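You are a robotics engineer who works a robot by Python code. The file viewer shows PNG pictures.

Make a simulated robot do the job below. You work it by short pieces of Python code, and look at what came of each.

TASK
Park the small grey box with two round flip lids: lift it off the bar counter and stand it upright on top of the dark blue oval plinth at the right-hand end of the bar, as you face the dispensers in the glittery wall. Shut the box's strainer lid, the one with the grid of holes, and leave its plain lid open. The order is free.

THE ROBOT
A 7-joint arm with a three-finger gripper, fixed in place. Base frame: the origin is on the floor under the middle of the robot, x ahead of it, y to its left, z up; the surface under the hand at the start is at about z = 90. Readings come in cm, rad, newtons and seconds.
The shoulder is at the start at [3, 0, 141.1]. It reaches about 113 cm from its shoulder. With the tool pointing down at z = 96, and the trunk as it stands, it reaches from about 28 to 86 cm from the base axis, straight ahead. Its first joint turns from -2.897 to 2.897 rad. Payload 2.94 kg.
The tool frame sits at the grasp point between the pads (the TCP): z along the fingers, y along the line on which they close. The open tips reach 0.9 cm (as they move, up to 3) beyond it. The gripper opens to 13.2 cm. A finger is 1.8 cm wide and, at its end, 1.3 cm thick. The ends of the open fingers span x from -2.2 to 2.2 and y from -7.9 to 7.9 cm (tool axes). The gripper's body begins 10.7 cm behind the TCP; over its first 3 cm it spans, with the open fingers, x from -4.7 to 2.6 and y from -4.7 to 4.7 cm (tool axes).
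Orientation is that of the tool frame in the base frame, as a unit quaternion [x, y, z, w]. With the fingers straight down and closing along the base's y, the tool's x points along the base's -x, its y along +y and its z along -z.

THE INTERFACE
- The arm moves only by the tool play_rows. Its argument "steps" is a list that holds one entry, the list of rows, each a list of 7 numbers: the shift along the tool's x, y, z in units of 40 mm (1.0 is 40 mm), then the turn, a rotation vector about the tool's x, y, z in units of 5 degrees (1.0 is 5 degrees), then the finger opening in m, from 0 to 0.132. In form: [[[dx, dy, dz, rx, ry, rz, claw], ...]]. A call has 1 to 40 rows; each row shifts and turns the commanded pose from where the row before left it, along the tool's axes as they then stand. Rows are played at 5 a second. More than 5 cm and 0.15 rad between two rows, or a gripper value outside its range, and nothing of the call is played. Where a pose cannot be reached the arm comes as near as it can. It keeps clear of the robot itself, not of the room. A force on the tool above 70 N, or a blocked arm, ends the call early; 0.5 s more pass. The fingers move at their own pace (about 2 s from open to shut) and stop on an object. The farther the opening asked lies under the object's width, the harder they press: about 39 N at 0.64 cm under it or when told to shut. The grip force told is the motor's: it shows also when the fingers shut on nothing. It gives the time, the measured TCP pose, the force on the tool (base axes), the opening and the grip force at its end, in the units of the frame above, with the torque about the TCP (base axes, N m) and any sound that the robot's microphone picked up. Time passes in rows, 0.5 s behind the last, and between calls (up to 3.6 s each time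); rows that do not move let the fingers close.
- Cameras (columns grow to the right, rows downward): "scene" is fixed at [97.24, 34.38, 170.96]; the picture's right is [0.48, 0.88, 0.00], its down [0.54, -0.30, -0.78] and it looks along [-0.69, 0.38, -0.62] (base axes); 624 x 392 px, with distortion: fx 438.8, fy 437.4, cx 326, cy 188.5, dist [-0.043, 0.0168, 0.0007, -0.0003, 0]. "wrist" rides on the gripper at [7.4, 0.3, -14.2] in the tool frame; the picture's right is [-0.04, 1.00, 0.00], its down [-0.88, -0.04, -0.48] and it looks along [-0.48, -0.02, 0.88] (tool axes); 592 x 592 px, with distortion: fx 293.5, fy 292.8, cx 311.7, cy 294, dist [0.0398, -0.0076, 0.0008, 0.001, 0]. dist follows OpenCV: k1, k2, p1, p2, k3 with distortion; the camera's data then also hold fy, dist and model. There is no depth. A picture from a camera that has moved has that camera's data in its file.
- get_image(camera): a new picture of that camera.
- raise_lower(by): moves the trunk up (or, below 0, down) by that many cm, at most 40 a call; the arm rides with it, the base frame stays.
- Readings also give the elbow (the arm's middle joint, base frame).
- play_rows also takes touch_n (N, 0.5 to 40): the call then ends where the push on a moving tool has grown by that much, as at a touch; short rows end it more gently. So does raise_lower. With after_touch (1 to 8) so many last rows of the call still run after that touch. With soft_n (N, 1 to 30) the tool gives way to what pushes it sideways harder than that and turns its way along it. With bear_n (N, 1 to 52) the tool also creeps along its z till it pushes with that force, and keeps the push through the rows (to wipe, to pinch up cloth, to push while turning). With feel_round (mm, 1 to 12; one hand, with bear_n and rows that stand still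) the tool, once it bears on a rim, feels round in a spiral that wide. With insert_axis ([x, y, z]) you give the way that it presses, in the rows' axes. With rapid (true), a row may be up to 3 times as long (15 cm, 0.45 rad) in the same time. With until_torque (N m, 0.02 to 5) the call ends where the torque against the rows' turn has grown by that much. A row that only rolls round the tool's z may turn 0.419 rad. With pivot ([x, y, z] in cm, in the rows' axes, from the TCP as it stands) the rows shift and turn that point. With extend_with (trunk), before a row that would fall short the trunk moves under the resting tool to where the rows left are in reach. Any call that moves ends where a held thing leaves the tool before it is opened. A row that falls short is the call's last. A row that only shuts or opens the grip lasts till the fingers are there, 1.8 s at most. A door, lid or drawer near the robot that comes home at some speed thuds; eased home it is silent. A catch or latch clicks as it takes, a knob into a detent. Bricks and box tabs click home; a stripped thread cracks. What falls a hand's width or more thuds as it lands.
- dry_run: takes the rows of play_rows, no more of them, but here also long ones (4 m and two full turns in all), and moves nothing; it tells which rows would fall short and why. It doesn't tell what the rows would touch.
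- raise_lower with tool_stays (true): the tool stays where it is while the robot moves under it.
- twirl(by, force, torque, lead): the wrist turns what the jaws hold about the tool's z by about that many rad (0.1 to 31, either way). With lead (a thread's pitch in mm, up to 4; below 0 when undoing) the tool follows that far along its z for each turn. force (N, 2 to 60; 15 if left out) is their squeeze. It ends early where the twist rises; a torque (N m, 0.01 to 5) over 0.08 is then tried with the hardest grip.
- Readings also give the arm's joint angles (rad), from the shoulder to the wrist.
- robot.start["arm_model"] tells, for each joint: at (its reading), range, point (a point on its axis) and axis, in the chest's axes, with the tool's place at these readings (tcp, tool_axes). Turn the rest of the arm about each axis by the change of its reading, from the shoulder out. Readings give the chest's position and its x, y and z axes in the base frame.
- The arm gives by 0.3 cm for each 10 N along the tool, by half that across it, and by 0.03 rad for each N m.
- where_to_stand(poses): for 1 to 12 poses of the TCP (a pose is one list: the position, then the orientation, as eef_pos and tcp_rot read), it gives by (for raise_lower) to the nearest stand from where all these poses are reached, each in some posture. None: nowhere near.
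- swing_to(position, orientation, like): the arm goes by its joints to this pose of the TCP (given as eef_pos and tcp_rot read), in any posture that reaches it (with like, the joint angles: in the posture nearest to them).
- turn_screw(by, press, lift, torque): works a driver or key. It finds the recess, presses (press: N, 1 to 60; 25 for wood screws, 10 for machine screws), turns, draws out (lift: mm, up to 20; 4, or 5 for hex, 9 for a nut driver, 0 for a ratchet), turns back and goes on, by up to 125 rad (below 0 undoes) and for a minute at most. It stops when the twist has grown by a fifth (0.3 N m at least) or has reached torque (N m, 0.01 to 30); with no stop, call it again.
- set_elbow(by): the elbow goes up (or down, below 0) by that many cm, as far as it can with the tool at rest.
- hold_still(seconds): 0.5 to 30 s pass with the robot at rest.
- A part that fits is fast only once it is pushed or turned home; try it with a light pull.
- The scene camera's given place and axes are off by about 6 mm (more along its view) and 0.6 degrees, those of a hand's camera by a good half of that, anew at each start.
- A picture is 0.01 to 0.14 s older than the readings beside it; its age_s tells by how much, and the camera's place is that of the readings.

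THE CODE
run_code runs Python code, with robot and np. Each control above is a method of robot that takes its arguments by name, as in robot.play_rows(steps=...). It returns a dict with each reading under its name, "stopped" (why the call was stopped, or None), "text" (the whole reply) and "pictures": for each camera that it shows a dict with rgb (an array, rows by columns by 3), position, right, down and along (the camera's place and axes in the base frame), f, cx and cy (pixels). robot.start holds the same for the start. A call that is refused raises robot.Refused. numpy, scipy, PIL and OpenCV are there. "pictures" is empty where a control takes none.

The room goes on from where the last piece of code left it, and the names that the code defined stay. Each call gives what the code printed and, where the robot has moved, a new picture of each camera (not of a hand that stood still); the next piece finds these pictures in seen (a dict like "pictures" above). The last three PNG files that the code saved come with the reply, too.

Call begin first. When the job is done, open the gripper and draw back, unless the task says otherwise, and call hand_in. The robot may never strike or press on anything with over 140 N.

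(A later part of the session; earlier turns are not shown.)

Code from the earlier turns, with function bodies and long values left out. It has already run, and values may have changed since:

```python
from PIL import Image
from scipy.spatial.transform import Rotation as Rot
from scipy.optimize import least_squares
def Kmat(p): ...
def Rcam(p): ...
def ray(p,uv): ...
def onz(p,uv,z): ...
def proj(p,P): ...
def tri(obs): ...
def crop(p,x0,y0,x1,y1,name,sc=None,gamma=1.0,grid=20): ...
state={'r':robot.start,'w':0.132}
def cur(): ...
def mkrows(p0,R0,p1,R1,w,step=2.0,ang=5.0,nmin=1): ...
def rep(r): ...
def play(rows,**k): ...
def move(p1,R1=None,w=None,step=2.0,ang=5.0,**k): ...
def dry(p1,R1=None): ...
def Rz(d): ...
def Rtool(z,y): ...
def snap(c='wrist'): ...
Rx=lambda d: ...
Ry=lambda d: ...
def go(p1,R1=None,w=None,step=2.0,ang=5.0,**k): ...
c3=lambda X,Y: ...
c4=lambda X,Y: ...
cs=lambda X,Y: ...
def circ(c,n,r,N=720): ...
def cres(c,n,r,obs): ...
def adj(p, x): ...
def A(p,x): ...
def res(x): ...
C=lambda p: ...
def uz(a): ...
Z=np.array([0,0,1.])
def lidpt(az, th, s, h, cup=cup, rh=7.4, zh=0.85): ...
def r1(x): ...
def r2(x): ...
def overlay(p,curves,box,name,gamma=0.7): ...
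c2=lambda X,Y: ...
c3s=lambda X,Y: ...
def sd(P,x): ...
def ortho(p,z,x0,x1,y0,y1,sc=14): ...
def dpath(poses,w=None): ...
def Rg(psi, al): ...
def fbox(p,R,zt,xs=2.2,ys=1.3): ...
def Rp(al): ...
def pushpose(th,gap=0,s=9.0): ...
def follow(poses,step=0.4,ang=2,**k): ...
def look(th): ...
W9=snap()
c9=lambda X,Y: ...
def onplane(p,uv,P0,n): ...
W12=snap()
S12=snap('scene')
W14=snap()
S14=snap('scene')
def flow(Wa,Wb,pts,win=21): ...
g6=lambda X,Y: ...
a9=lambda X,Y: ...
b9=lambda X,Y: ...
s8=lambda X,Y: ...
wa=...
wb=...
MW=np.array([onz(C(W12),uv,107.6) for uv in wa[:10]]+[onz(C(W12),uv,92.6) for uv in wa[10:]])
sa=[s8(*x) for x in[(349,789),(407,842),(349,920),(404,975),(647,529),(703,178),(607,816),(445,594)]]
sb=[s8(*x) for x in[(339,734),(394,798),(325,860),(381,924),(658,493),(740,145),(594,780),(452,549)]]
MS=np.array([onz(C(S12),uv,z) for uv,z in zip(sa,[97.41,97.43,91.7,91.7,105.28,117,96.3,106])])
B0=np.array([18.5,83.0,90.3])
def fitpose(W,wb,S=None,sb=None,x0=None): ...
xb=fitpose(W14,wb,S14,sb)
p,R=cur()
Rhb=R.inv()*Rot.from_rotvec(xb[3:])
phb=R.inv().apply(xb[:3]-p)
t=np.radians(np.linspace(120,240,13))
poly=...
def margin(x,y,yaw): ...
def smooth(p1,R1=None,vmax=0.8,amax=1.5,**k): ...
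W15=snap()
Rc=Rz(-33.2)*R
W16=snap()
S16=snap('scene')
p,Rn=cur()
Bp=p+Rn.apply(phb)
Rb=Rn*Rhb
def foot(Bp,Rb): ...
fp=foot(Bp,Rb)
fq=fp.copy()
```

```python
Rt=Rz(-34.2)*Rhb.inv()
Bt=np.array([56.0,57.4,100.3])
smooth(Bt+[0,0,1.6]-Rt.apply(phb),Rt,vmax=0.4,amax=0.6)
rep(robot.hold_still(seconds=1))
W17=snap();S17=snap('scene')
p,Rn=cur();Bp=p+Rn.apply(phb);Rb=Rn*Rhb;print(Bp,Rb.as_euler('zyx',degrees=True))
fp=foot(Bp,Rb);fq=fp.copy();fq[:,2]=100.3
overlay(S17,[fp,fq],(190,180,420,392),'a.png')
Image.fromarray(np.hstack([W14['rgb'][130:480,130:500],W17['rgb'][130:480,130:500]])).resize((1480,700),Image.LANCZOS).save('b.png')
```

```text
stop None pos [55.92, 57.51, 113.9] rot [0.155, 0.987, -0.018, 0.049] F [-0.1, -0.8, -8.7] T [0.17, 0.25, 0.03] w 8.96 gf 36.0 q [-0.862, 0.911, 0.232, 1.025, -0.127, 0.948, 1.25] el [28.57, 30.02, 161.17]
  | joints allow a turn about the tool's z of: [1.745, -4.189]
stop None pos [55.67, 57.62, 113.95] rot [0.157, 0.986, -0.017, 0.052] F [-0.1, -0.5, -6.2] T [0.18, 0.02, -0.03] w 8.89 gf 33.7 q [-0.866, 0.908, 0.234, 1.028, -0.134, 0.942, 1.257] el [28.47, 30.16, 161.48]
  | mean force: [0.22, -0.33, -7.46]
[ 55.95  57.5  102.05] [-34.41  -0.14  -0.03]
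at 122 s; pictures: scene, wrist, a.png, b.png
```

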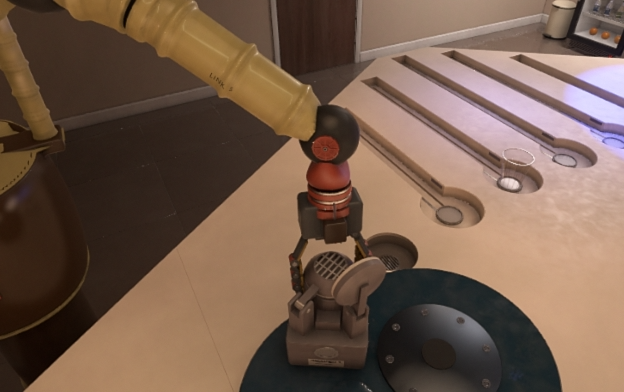

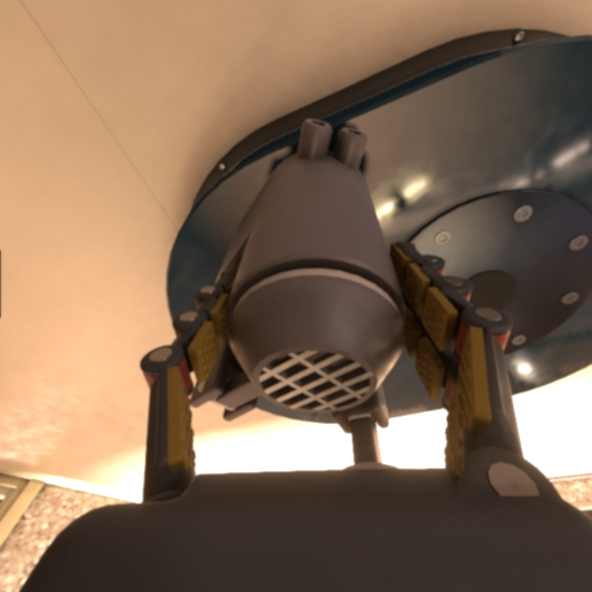

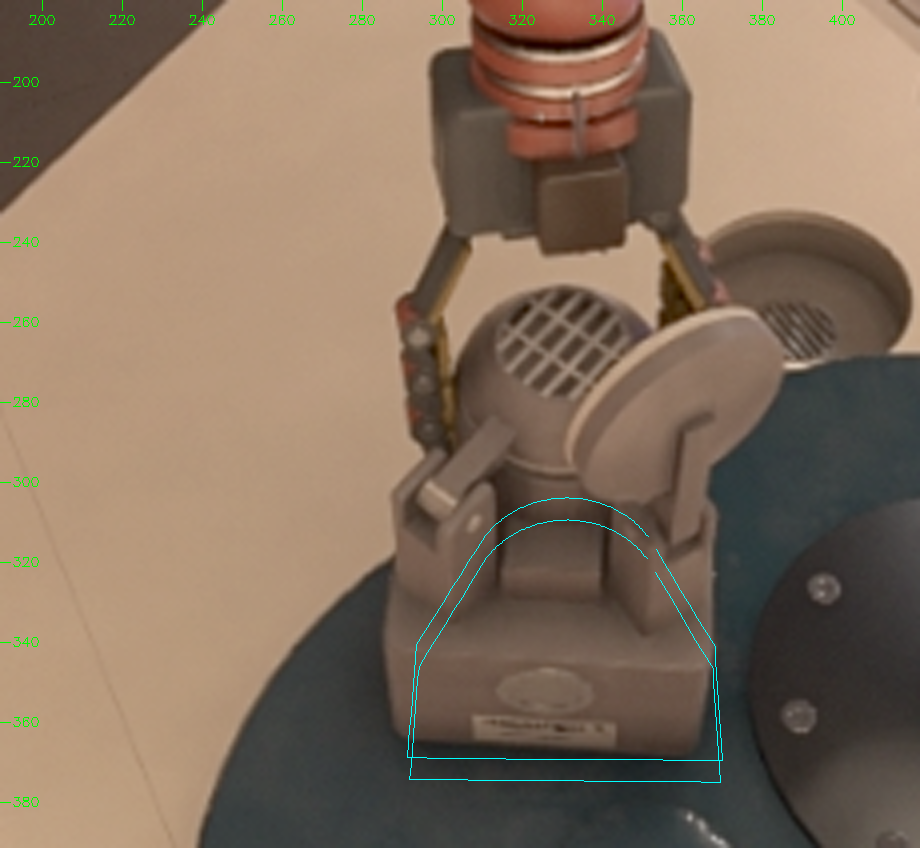

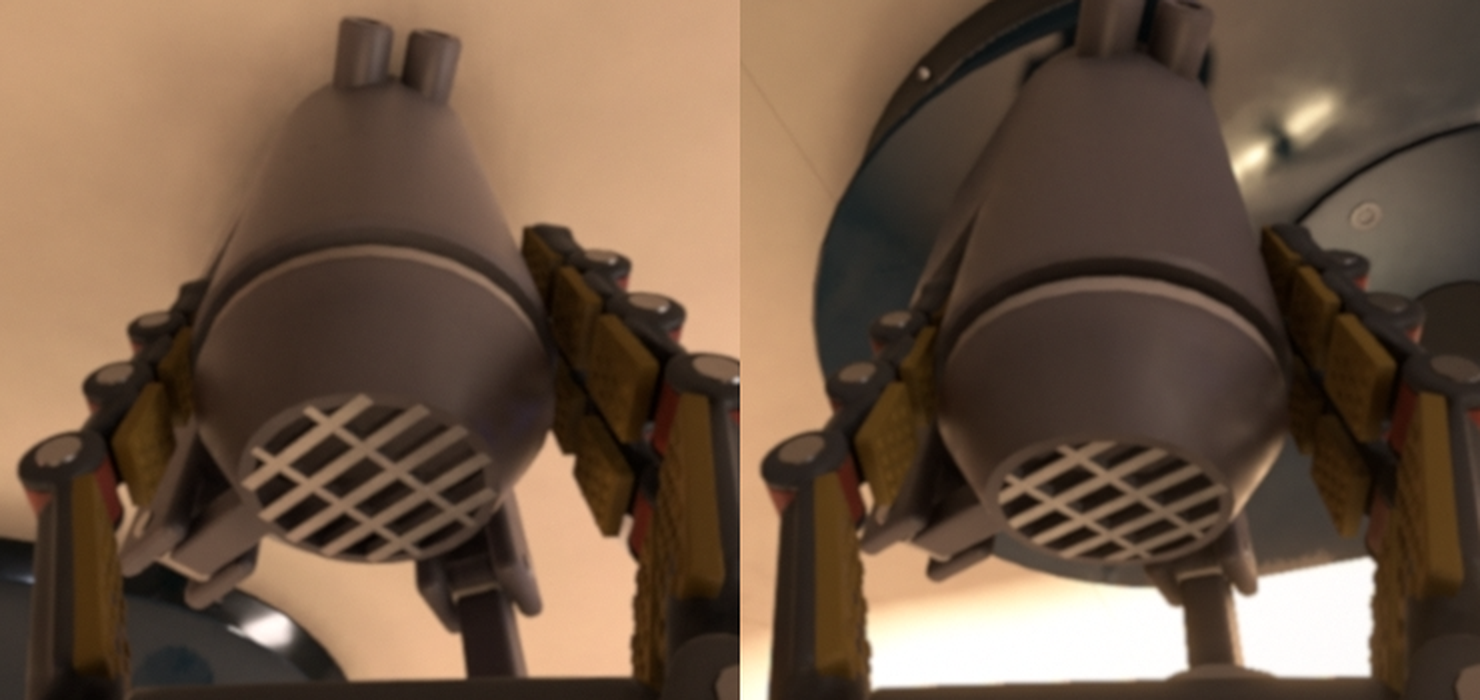

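```python
rep(robot.hold_still(seconds=1.5))
W18=snap();S18=snap('scene')
crop(W18,240,295,390,420,'a.png',sc=6,gamma=0.7,grid=10);crop(W18,270,100,390,220,'b.png',gamma=0.7,grid=10);crop(S18,270,240,400,392,'c.png',gamma=0.7,grid=10)
```

```text
stop None pos [55.66, 57.61, 113.95] rot [0.156, 0.986, -0.017, 0.053] F [-0.1, 0.2, -5.9] T [0.18, -0.02, -0.05] w 8.89 gf 33.6 q [-0.866, 0.908, 0.234, 1.028, -0.134, 0.941, 1.257] el [28.47, 30.16, 161.48]
  | mean force: [-0.17, 0.1, -6.11]
at 123 s; pictures: scene, wrist, a.png, b.png, c.png
```

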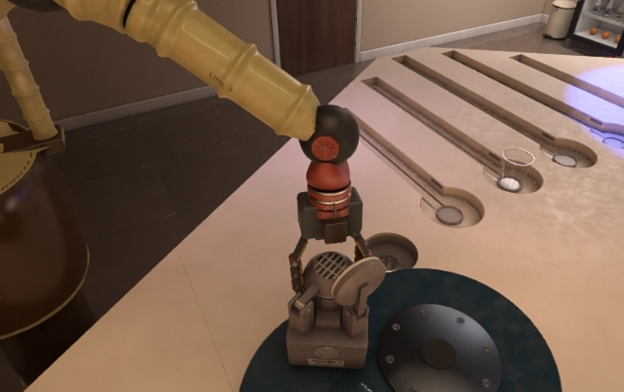

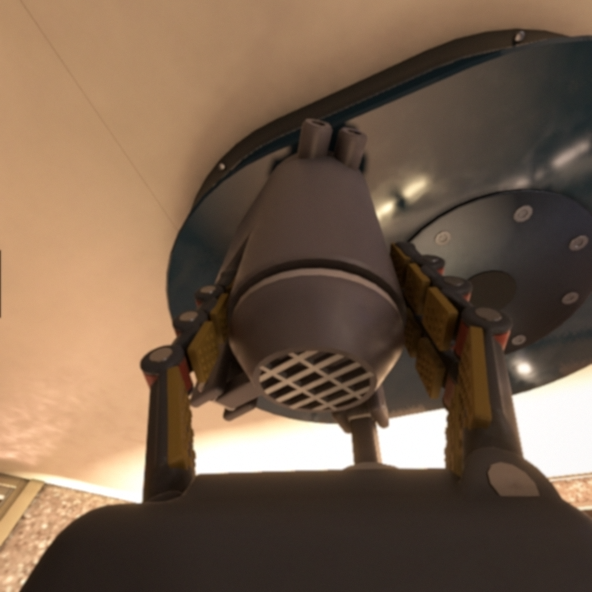

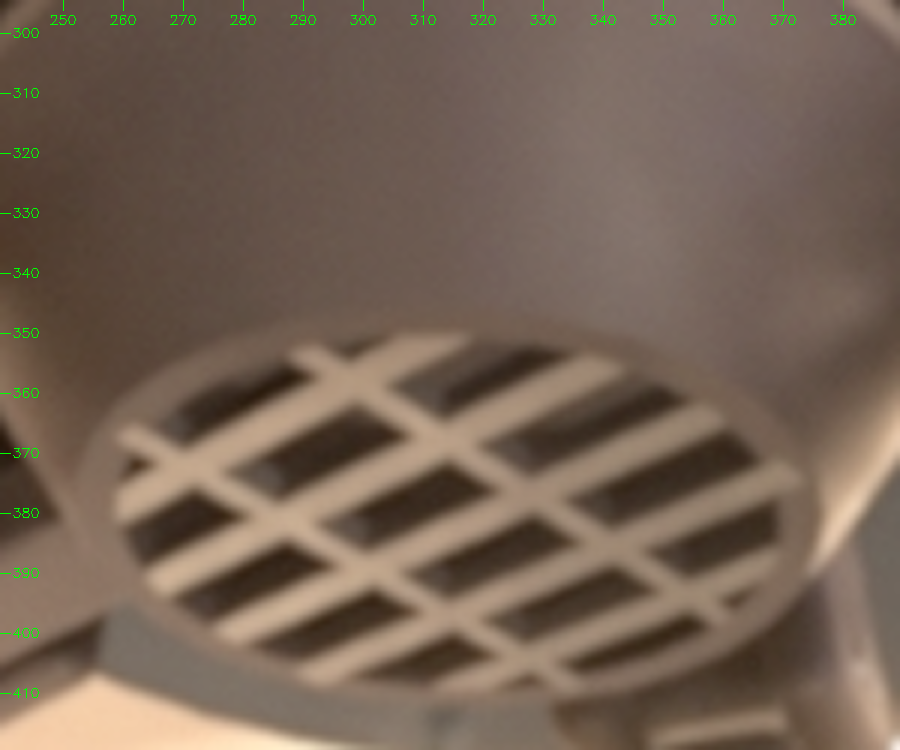

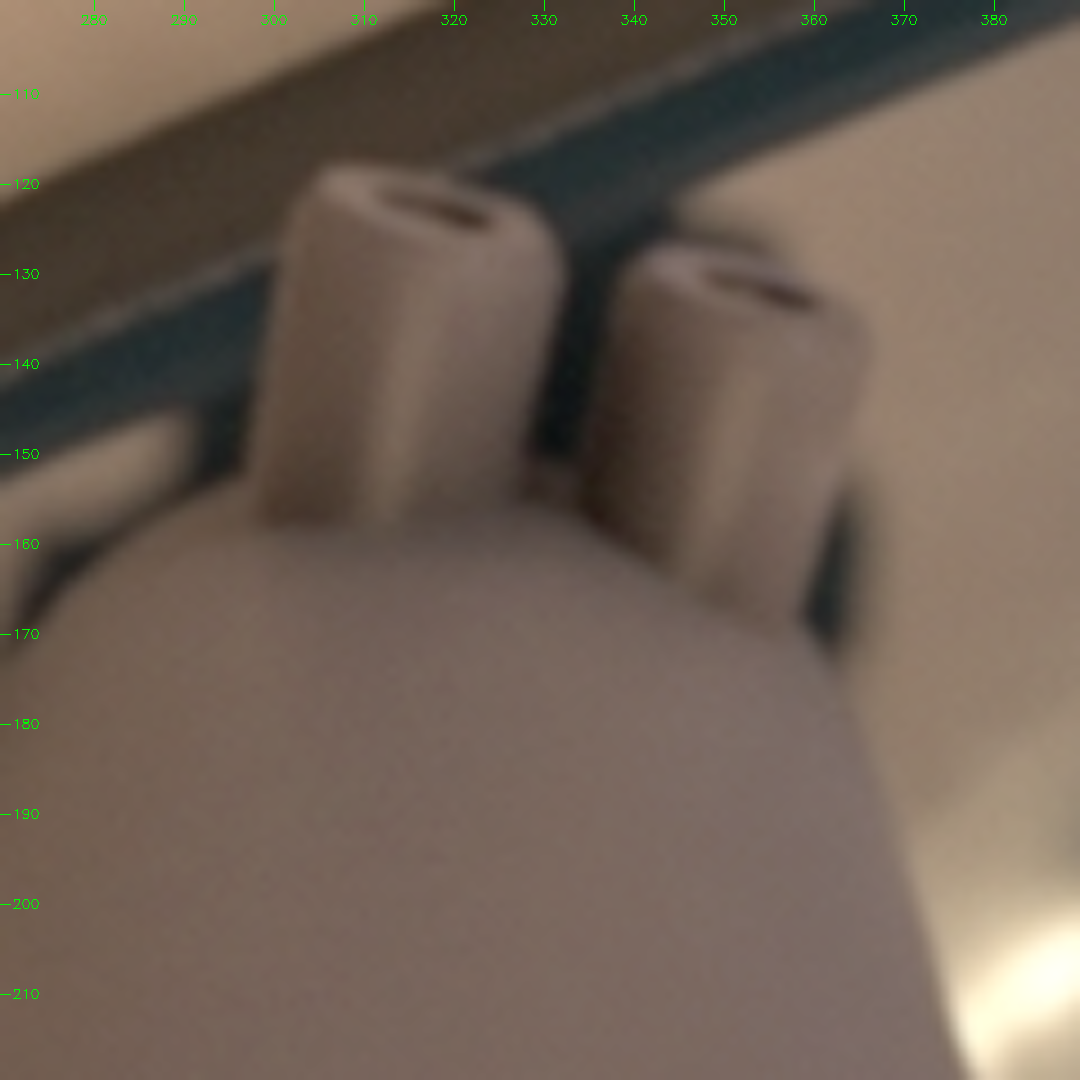

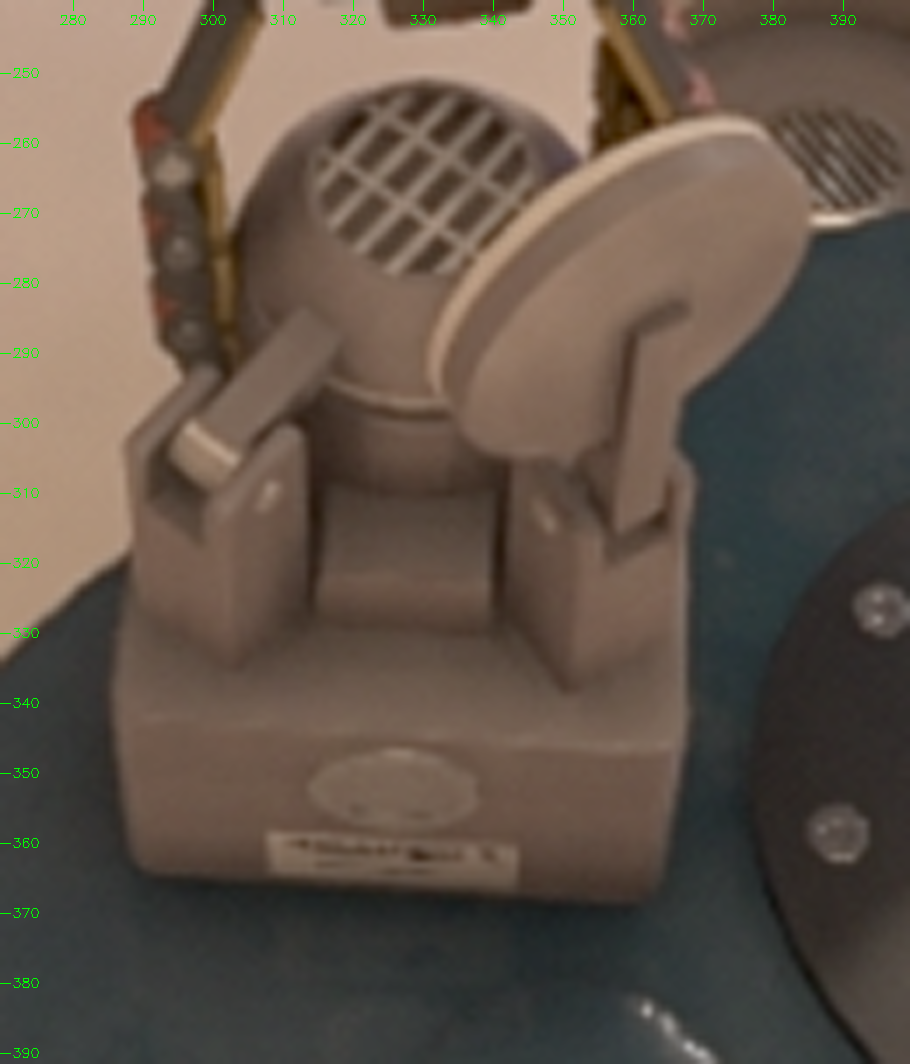

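```python
MW[10]=onz(C(W12),wa[10],91.4);MW[11]=onz(C(W12),wa[11],91.4)
wc=[g6(*x) for x in[(352,378),(440,437),(528,492),(608,548),(688,595),(193,468),(283,520),(367,570),(452,615),(528,662)]]+[(270+X/9-.5,100+Y/9-.5) for X,Y in [(435,209),(757,291)]]
s7=lambda X,Y:(270+X/7-.5,240+Y/7-.5)
MSf=MS.copy();MS=MSf[[4,6,7]]
sc_=[s7(545,518),s7(394,788),s7(205,453)]
x1=fitpose(W18,wc,x0=np.r_[55,58,102,0,0,-0.6]);x2=fitpose(W18,wc,S18,sc_,x0=x1)
for x in (x1,x2):
    Rb=Rot.from_rotvec(x[3:]);print('up',Rb.apply(Z),np.degrees(np.arccos(Rb.apply(Z)[2])),Rb.as_euler('ZYX',degrees=True))
    print(Rb.apply(Rz(4.2).apply([[9,-6.5,0],[9,6.5,0],[-4.4,0,0]]))+x[:3])
fp=foot(x2[:3],Rot.from_rotvec(x2[3:]));overlay(S18,[fp],(270,240,400,392),'a.png')
```

```text
[ 54.71  57.98 101.91] [  0.35   6.94 -36.92] rms 0.4015576853808153
[ 54.64  57.87 101.88] [ -0.17   7.23 -37.93] rms 0.7730997299587548
up [ 0.11 -0.04  0.99] 6.828051286155035 [-37.07   6.57  -1.85]
[[ 58.71  47.67 101.02]
 [ 65.73  58.6  100.71]
 [ 51.04  60.35 102.43]]
up [ 0.12 -0.04  0.99] 7.1023262026533045 [-38.12   6.66  -2.48]
[[ 58.46  47.48 101.04]
 [ 65.66  58.29 100.59]
 [ 51.01  60.3  102.4 ]]
at 123 s; pictures: a.png
```

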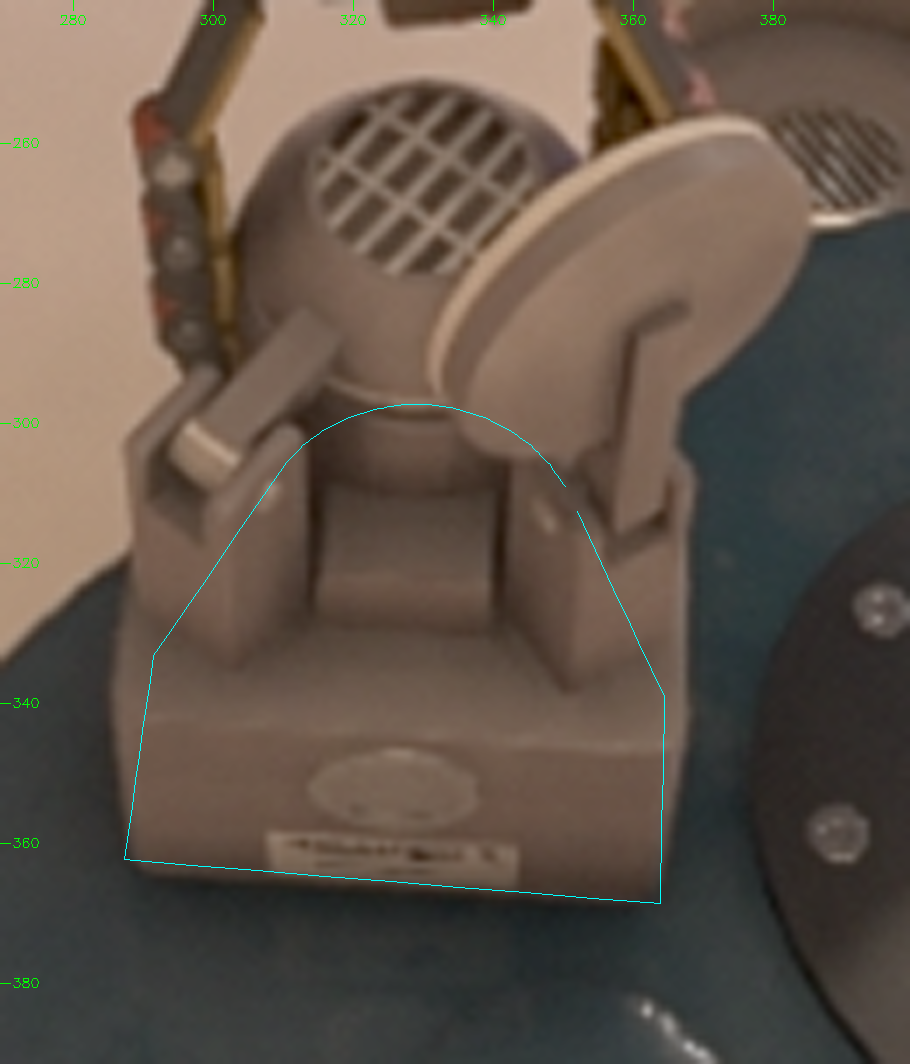

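```python
corner=np.array([65.7,58.4,100.6]);up=np.array([0.115,-0.04,0.9926]);up=(Rot.from_rotvec(x1[3:]).apply(Z)+Rot.from_rotvec(x2[3:]).apply(Z));up/=np.linalg.norm(up)
ax=np.cross(up,Z);ang=np.arcsin(np.linalg.norm(ax));ax/=np.linalg.norm(ax)
p,Rn=cur()
poses=[]
for f_ in np.linspace(0.1,1,10):
    Q=Rot.from_rotvec(ax*ang*f_);poses.append((corner+Q.apply(p-corner),Q*Rn))
print(poses[-1][0],dpath([poses[-1]]))
follow(poses,step=0.12,ang=0.4,touch_n=9)
rep(robot.hold_still(seconds=1))
W19=snap();S19=snap('scene')
crop(W19,240,295,390,420,'a.png',sc=6,gamma=0.7,grid=10);crop(W19,270,100,390,220,'b.png',gamma=0.7,grid=10);crop(S19,270,240,400,392,'c.png',gamma=0.7,grid=10)
```

```text
[ 54.2   58.13 112.74] ('every row is in reach', 1)
stop stopped in row 4: the force on the tool changed by as much as was asked; the commanded pose now lies on the row's line, as far along as the tool got pos [55.82, 57.56, 113.67] rot [0.156, 0.986, -0.02, 0.061] F [-0.2, -1.5, -6.4] T [0.13, 0.09, -0.02] w 8.89 gf 33.6 q [-0.871, 0.904, 0.239, 1.033, -0.155, 0.932, 1.274] el [28.46, 30.45, 161.02]
  | joints allow a turn about the tool's z of: [1.745, -4.189]
  | stopped in row 4: the force on the tool changed by as much as was asked; the commanded pose now lies on the row's line, as far along as the tool got
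stop None pos [55.76, 57.43, 113.73] rot [0.155, 0.986, -0.018, 0.062] F [0.1, 0.4, -6.6] T [0.22, 0.1, 0.02] w 8.89 gf 33.6 q [-0.871, 0.902, 0.241, 1.035, -0.159, 0.929, 1.278] el [28.63, 30.41, 161.23]
  | mean force: [-0.8, -0.05, -6.5]
at 125 s; pictures: scene, wrist, a.png, b.png, c.png
```

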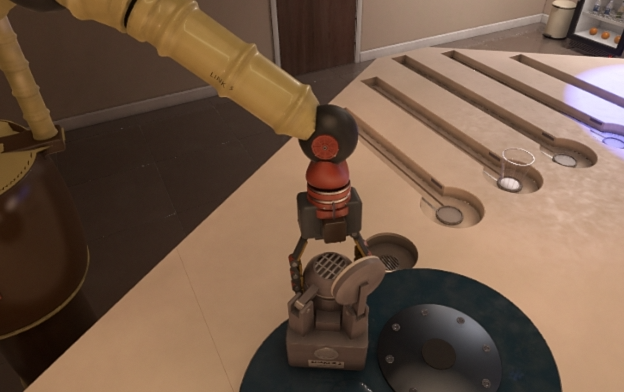

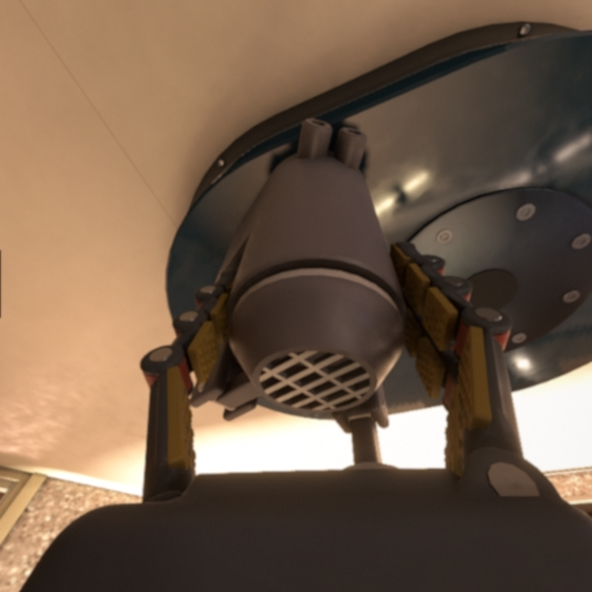

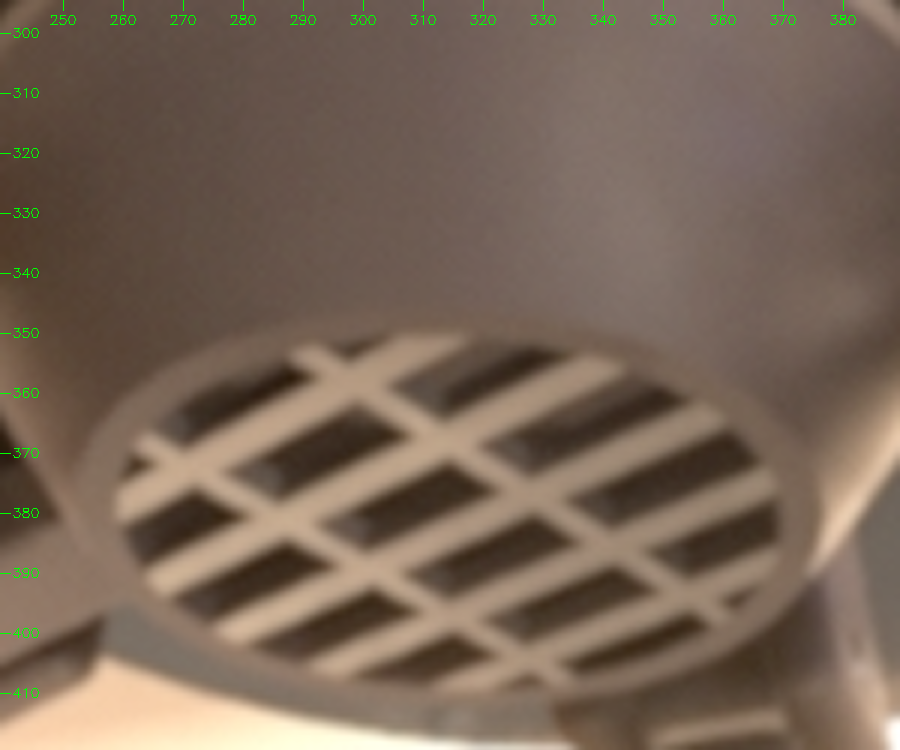

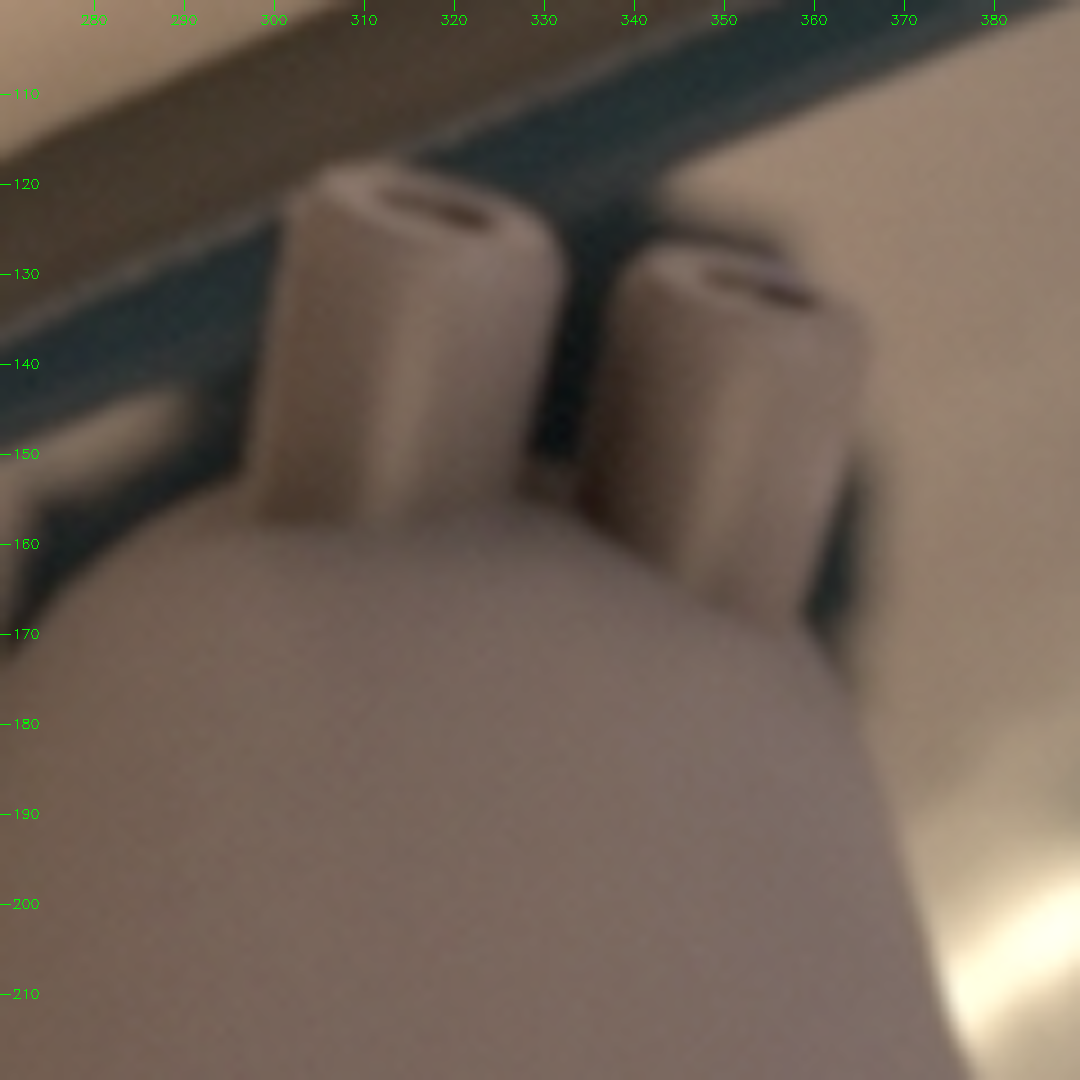

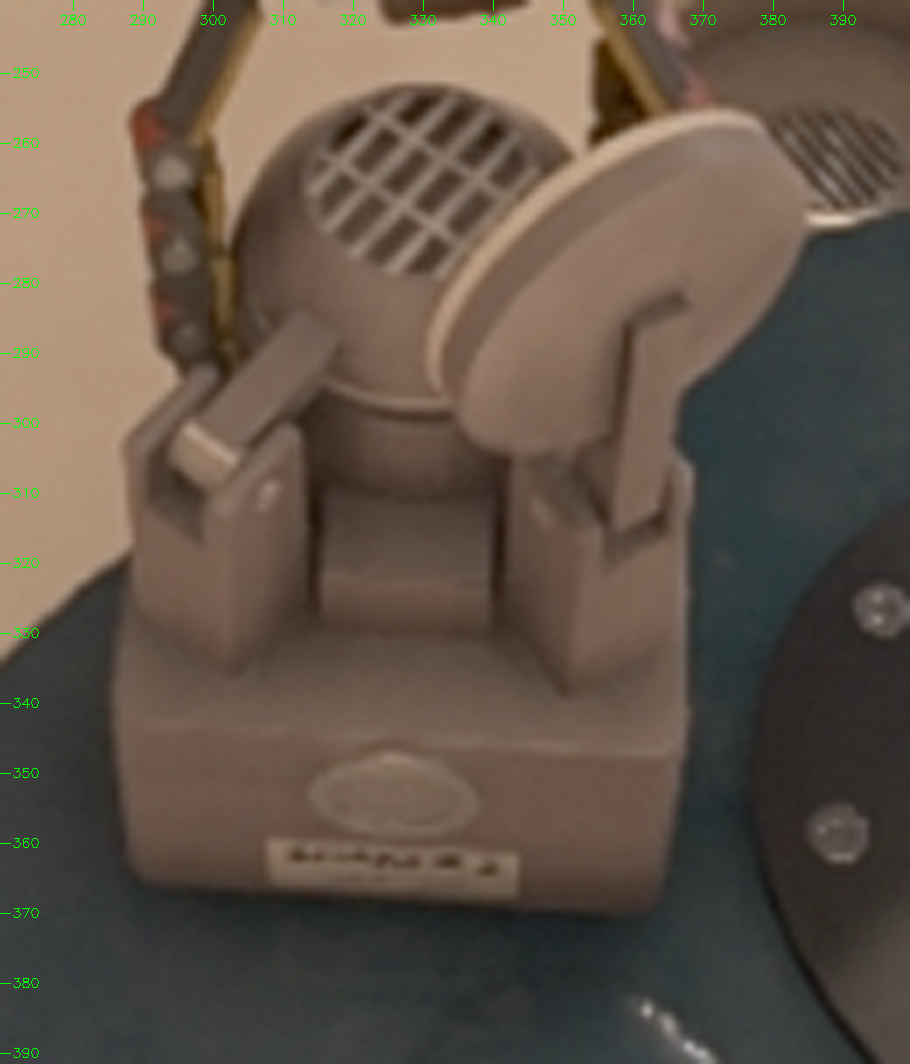

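```python
p18,R18=p,Rn
Rhb=R18.inv()*Rot.from_rotvec((x1[3:]+x2[3:])/2);phb=R18.inv().apply((x1[:3]+x2[:3])/2-p18);chb=R18.inv().apply(corner-p18)
def arcstep(deg):
    p,Rn=cur();Rb=Rn*Rhb;up=Rb.apply(Z);c=p+Rn.apply(chb)
    ax=np.cross(up,Z);ang=np.arcsin(np.linalg.norm(ax));ax/=np.linalg.norm(ax)
    print('tilt',np.degrees(ang),'corner',c,'base',p+Rn.apply(phb))
    a=min(ang,np.radians(deg))
    poses=[]
    for f_ in np.linspace(0.125,1,8):
        Q=Rot.from_rotvec(ax*a*f_);poses.append((c+Q.apply(p-c),Q*Rn))
    r=follow(poses,step=0.12,ang=0.4,touch_n=18)
    r2=rep(robot.hold_still(seconds=0.6));return r
for i in range(2):
    r=arcstep(2.0)
    if r['stopped']:break
```

```text
tilt 5.927555276831454 corner [ 66.03  58.18 100.55] base [ 54.98  57.68 101.66]
stop None pos [55.22, 57.57, 113.41] rot [0.155, 0.985, -0.024, 0.078] F [-0.3, -0.6, -6.6] T [0.16, 0.15, 0.01] w 8.89 gf 33.7 q [-0.887, 0.894, 0.251, 1.049, -0.201, 0.911, 1.323] el [27.96, 30.5, 161.35]
  | joints allow a turn about the tool's z of: [1.571, -4.189]
stop None pos [55.22, 57.58, 113.41] rot [0.155, 0.985, -0.024, 0.078] F [-1.5, -0.1, -5.7] T [0.15, 0.11, -0.04] w 8.89 gf 34.1 q [-0.887, 0.894, 0.251, 1.047, -0.201, 0.911, 1.323] el [27.96, 30.5, 161.35]
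  | mean force: [-0.9, 0.16, -6.52]
tilt 4.006616086235919 corner [ 65.88  58.1  100.53] base [ 54.8   57.63 101.32]
stop None pos [54.82, 57.6, 113.13] rot [0.157, 0.983, -0.024, 0.093] F [0.3, -0.2, -7.9] T [0.19, 0.16, 0.02] w 8.89 gf 34.3 q [-0.901, 0.883, 0.264, 1.063, -0.239, 0.89, 1.365] el [27.15, 30.54, 161.57]
  | joints allow a turn about the tool's z of: [1.571, -4.363]
stop None pos [54.82, 57.6, 113.13] rot [0.157, 0.983, -0.025, 0.093] F [0.1, -0.1, -7.3] T [0.21, 0.12, 0.05] w 8.89 gf 33.4 q [-0.902, 0.883, 0.264, 1.063, -0.239, 0.892, 1.365] el [27.29, 31.16, 161.2]
  | mean force: [-0.04, 0.22, -7.63]
at 130 s; pictures: scene, wrist
```

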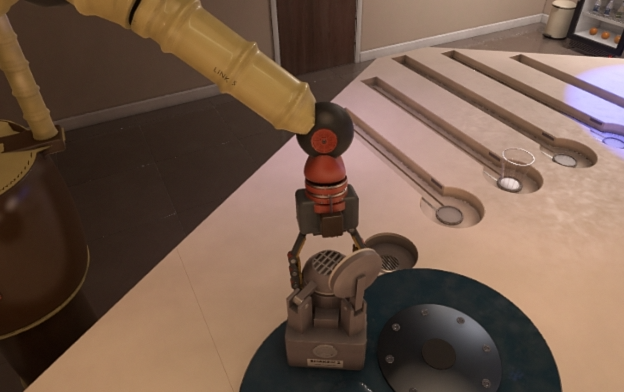

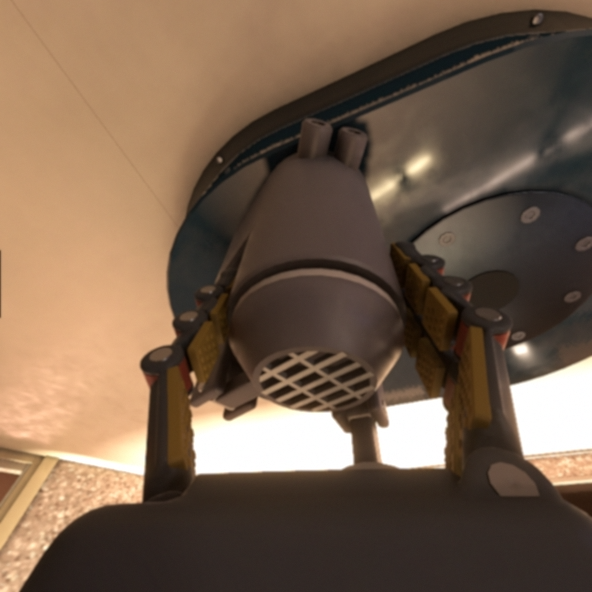

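```python
p,Rn=cur();Rb=Rn*Rhb;up=Rb.apply(Z);c=p+Rn.apply(chb)
ax=np.cross(up,Z);ang=np.arcsin(np.linalg.norm(ax));ax/=np.linalg.norm(ax);print(np.degrees(ang),c)
poses=[]
for f_ in np.linspace(0.1,1,10):
    Q=Rot.from_rotvec(ax*ang*f_);poses.append((c+Q.apply(p-c)+f_*np.array([0.8,-0.3,0.05]),Q*Rn))
follow(poses,step=0.12,ang=0.4,touch_n=15)
rep(robot.hold_still(seconds=0.8))
W20=snap();S20=snap('scene')
p,Rn=cur();Bp=p+Rn.apply(phb);Rb=Rn*Rhb;print(Bp,Rb.as_euler('ZYX',degrees=True))
overlay(S20,[foot(Bp,Rb)],(270,240,400,392),'a.png')
Image.fromarray(np.hstack([W18['rgb'][100:450,130:500],W20['rgb'][100:450,130:500]])).resize((1480,700),Image.LANCZOS).save('b.png')
```

```text
2.2748202211186994 [ 65.86  58.   100.57]
stop None pos [55.24, 57.63, 112.57] rot [0.152, 0.982, -0.029, 0.113] F [-0.4, -0.1, -6.9] T [0.25, 0.2, 0.01] w 8.89 gf 33.7 q [-0.913, 0.881, 0.272, 1.066, -0.298, 0.873, 1.408] el [27.08, 31.09, 161.14]
  | joints allow a turn about the tool's z of: [1.571, -4.363]
stop None pos [55.25, 57.61, 112.57] rot [0.152, 0.982, -0.029, 0.113] F [-0.7, 0.0, -7.8] T [0.18, 0.19, 0.04] w 8.89 gf 33.7 q [-0.913, 0.883, 0.272, 1.066, -0.298, 0.873, 1.408] el [27.05, 31.29, 161.06]
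  | mean force: [-0.49, 0.01, -7.49]
[ 55.65  57.4  100.48] [-37.06  -0.11  -0.13]
at 133 s; pictures: scene, wrist, a.png, b.png
```

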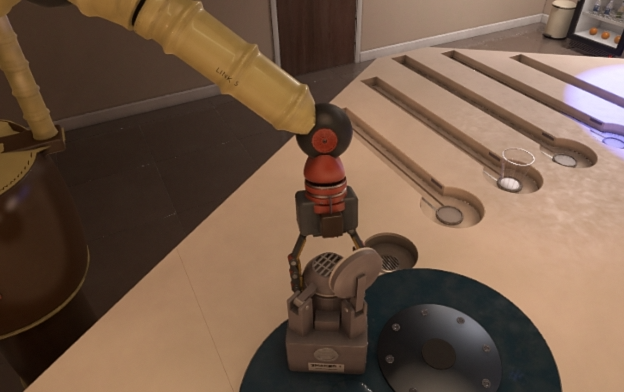

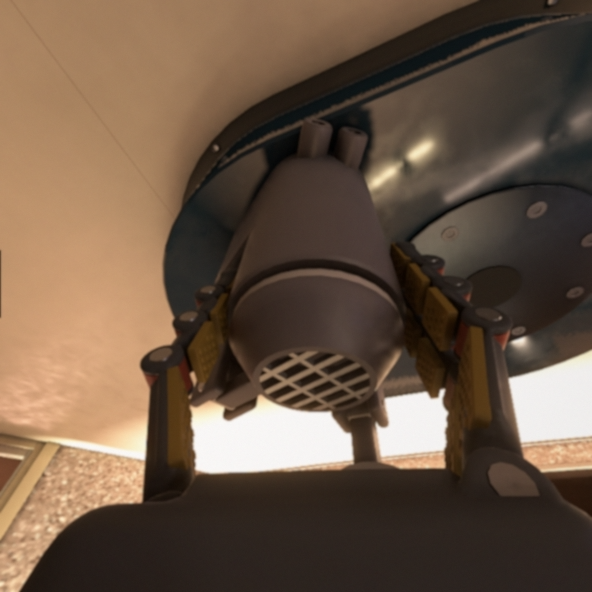

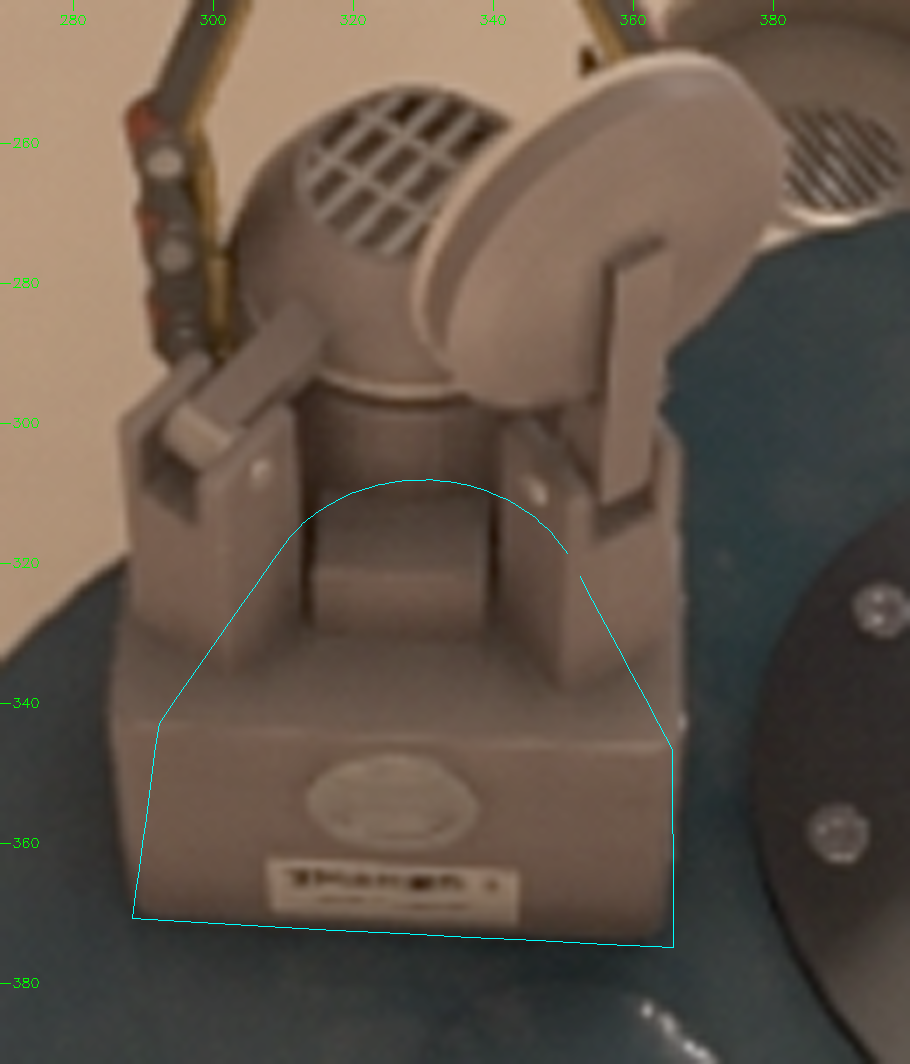

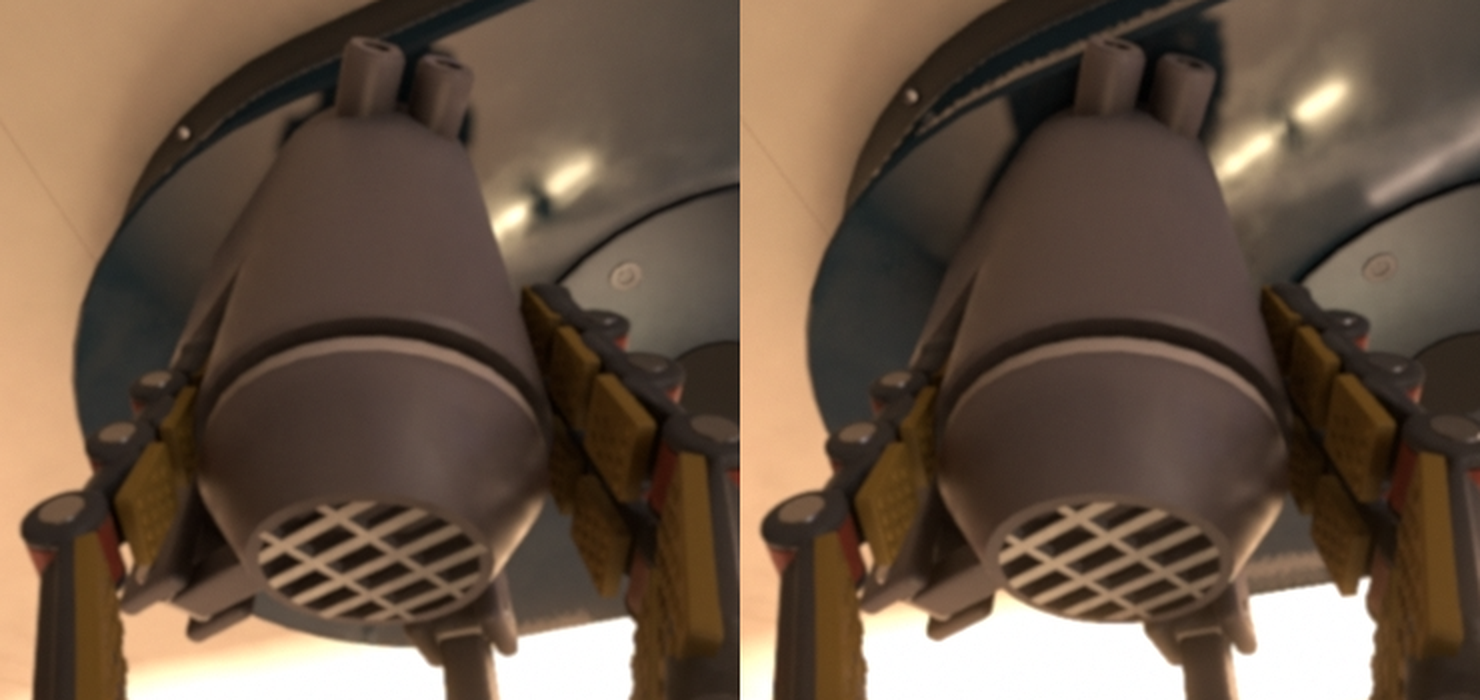

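```python
for i in range(4):
    p,Rn=cur()
    d=Rn.inv().apply([0,0,-0.05])/4
    play([[*map(float,d),0,0,0,state['w']]]*3,touch_n=15)
    r=rep(robot.hold_still(seconds=0.8))
    if r['contact_force'][2]>-1.5:break
```

```text
stop None pos [55.27, 57.61, 112.55] rot [0.152, 0.981, -0.029, 0.114] F [-1.2, 0.5, -5.3] T [0.18, 0.02, -0.02] w 8.89 gf 33.2 q [-0.913, 0.885, 0.272, 1.065, -0.3, 0.874, 1.41] el [27.05, 31.29, 161.06]
  | joints allow a turn about the tool's z of: [1.571, -4.363]
stop None pos [55.27, 57.59, 112.53] rot [0.153, 0.981, -0.029, 0.115] F [-1.6, 0.1, -4.7] T [0.14, 0.02, -0.06] w 8.89 gf 33.5 q [-0.913, 0.885, 0.272, 1.065, -0.304, 0.874, 1.415] el [27.05, 31.29, 161.06]
  | mean force: [-0.32, 0.12, -5.69]
stop None pos [55.25, 57.61, 112.53] rot [0.153, 0.981, -0.029, 0.115] F [-0.2, -0.1, -3.4] T [0.19, 0.18, 0.01] w 8.89 gf 33.1 q [-0.915, 0.885, 0.272, 1.063, -0.305, 0.874, 1.415] el [27.08, 30.91, 160.98]
  | joints allow a turn about the tool's z of: [1.571, -4.363]
stop None pos [55.22, 57.6, 112.53] rot [0.152, 0.981, -0.029, 0.116] F [0.1, -0.9, -1.5] T [0.27, 0.37, 0.05] w 8.89 gf 33.5 q [-0.915, 0.885, 0.272, 1.065, -0.305, 0.873, 1.415] el [27.08, 30.91, 160.98]
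  | mean force: [0.13, -0.36, -2.74]
stop None pos [55.21, 57.63, 112.53] rot [0.152, 0.981, -0.029, 0.117] F [-1.5, -0.5, 0.9] T [0.57, 0.14, 0.09] w 8.89 gf 33.4 q [-0.915, 0.887, 0.272, 1.063, -0.305, 0.873, 1.417] el [27.04, 31.18, 161.26]
  | joints allow a turn about the tool's z of: [1.571, -4.363]
stop None pos [55.25, 57.62, 112.53] rot [0.152, 0.981, -0.029, 0.117] F [-1.2, 0.5, 1.5] T [-0.07, 0.45, 0.03] w 8.89 gf 33.5 q [-0.915, 0.885, 0.274, 1.063, -0.307, 0.871, 1.417] el [27.04, 31.18, 161.26]
  | mean force: [-0.73, 0.27, 0.14]
at 139 s; pictures: scene, wrist
```

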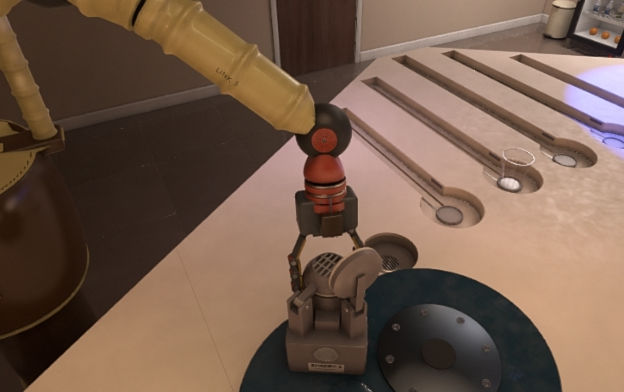

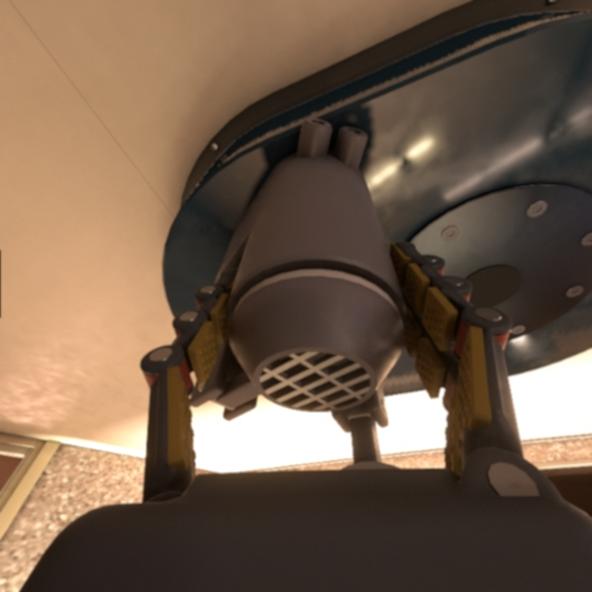

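```python
Wa=snap();Sa=snap('scene')
play([[0,0,0,0,0,0,w] for w in (0.084,0.088,0.093,0.099,0.106,0.115,0.115)])
state['w']=0.115
Wb=snap();Sb=snap('scene')
Image.fromarray(np.hstack([Sa['rgb'][230:392,260:400],Sb['rgb'][230:392,260:400]])).resize((1680,972),Image.LANCZOS).save('a.png')
```

```text
stop None pos [55.16, 57.56, 112.69] rot [0.152, 0.981, -0.03, 0.117] F [-0.4, 0.6, -0.4] T [0.01, 0.0, 0.0] w 11.44 gf 0.1 q [-0.915, 0.883, 0.274, 1.065, -0.309, 0.874, 1.419] el [27.03, 31.31, 161.18]
  | mean force: [-0.06, 0.11, -1.87]
  | joints allow a turn about the tool's z of: [1.571, -4.363]
at 141 s; pictures: scene, wrist, a.png
```

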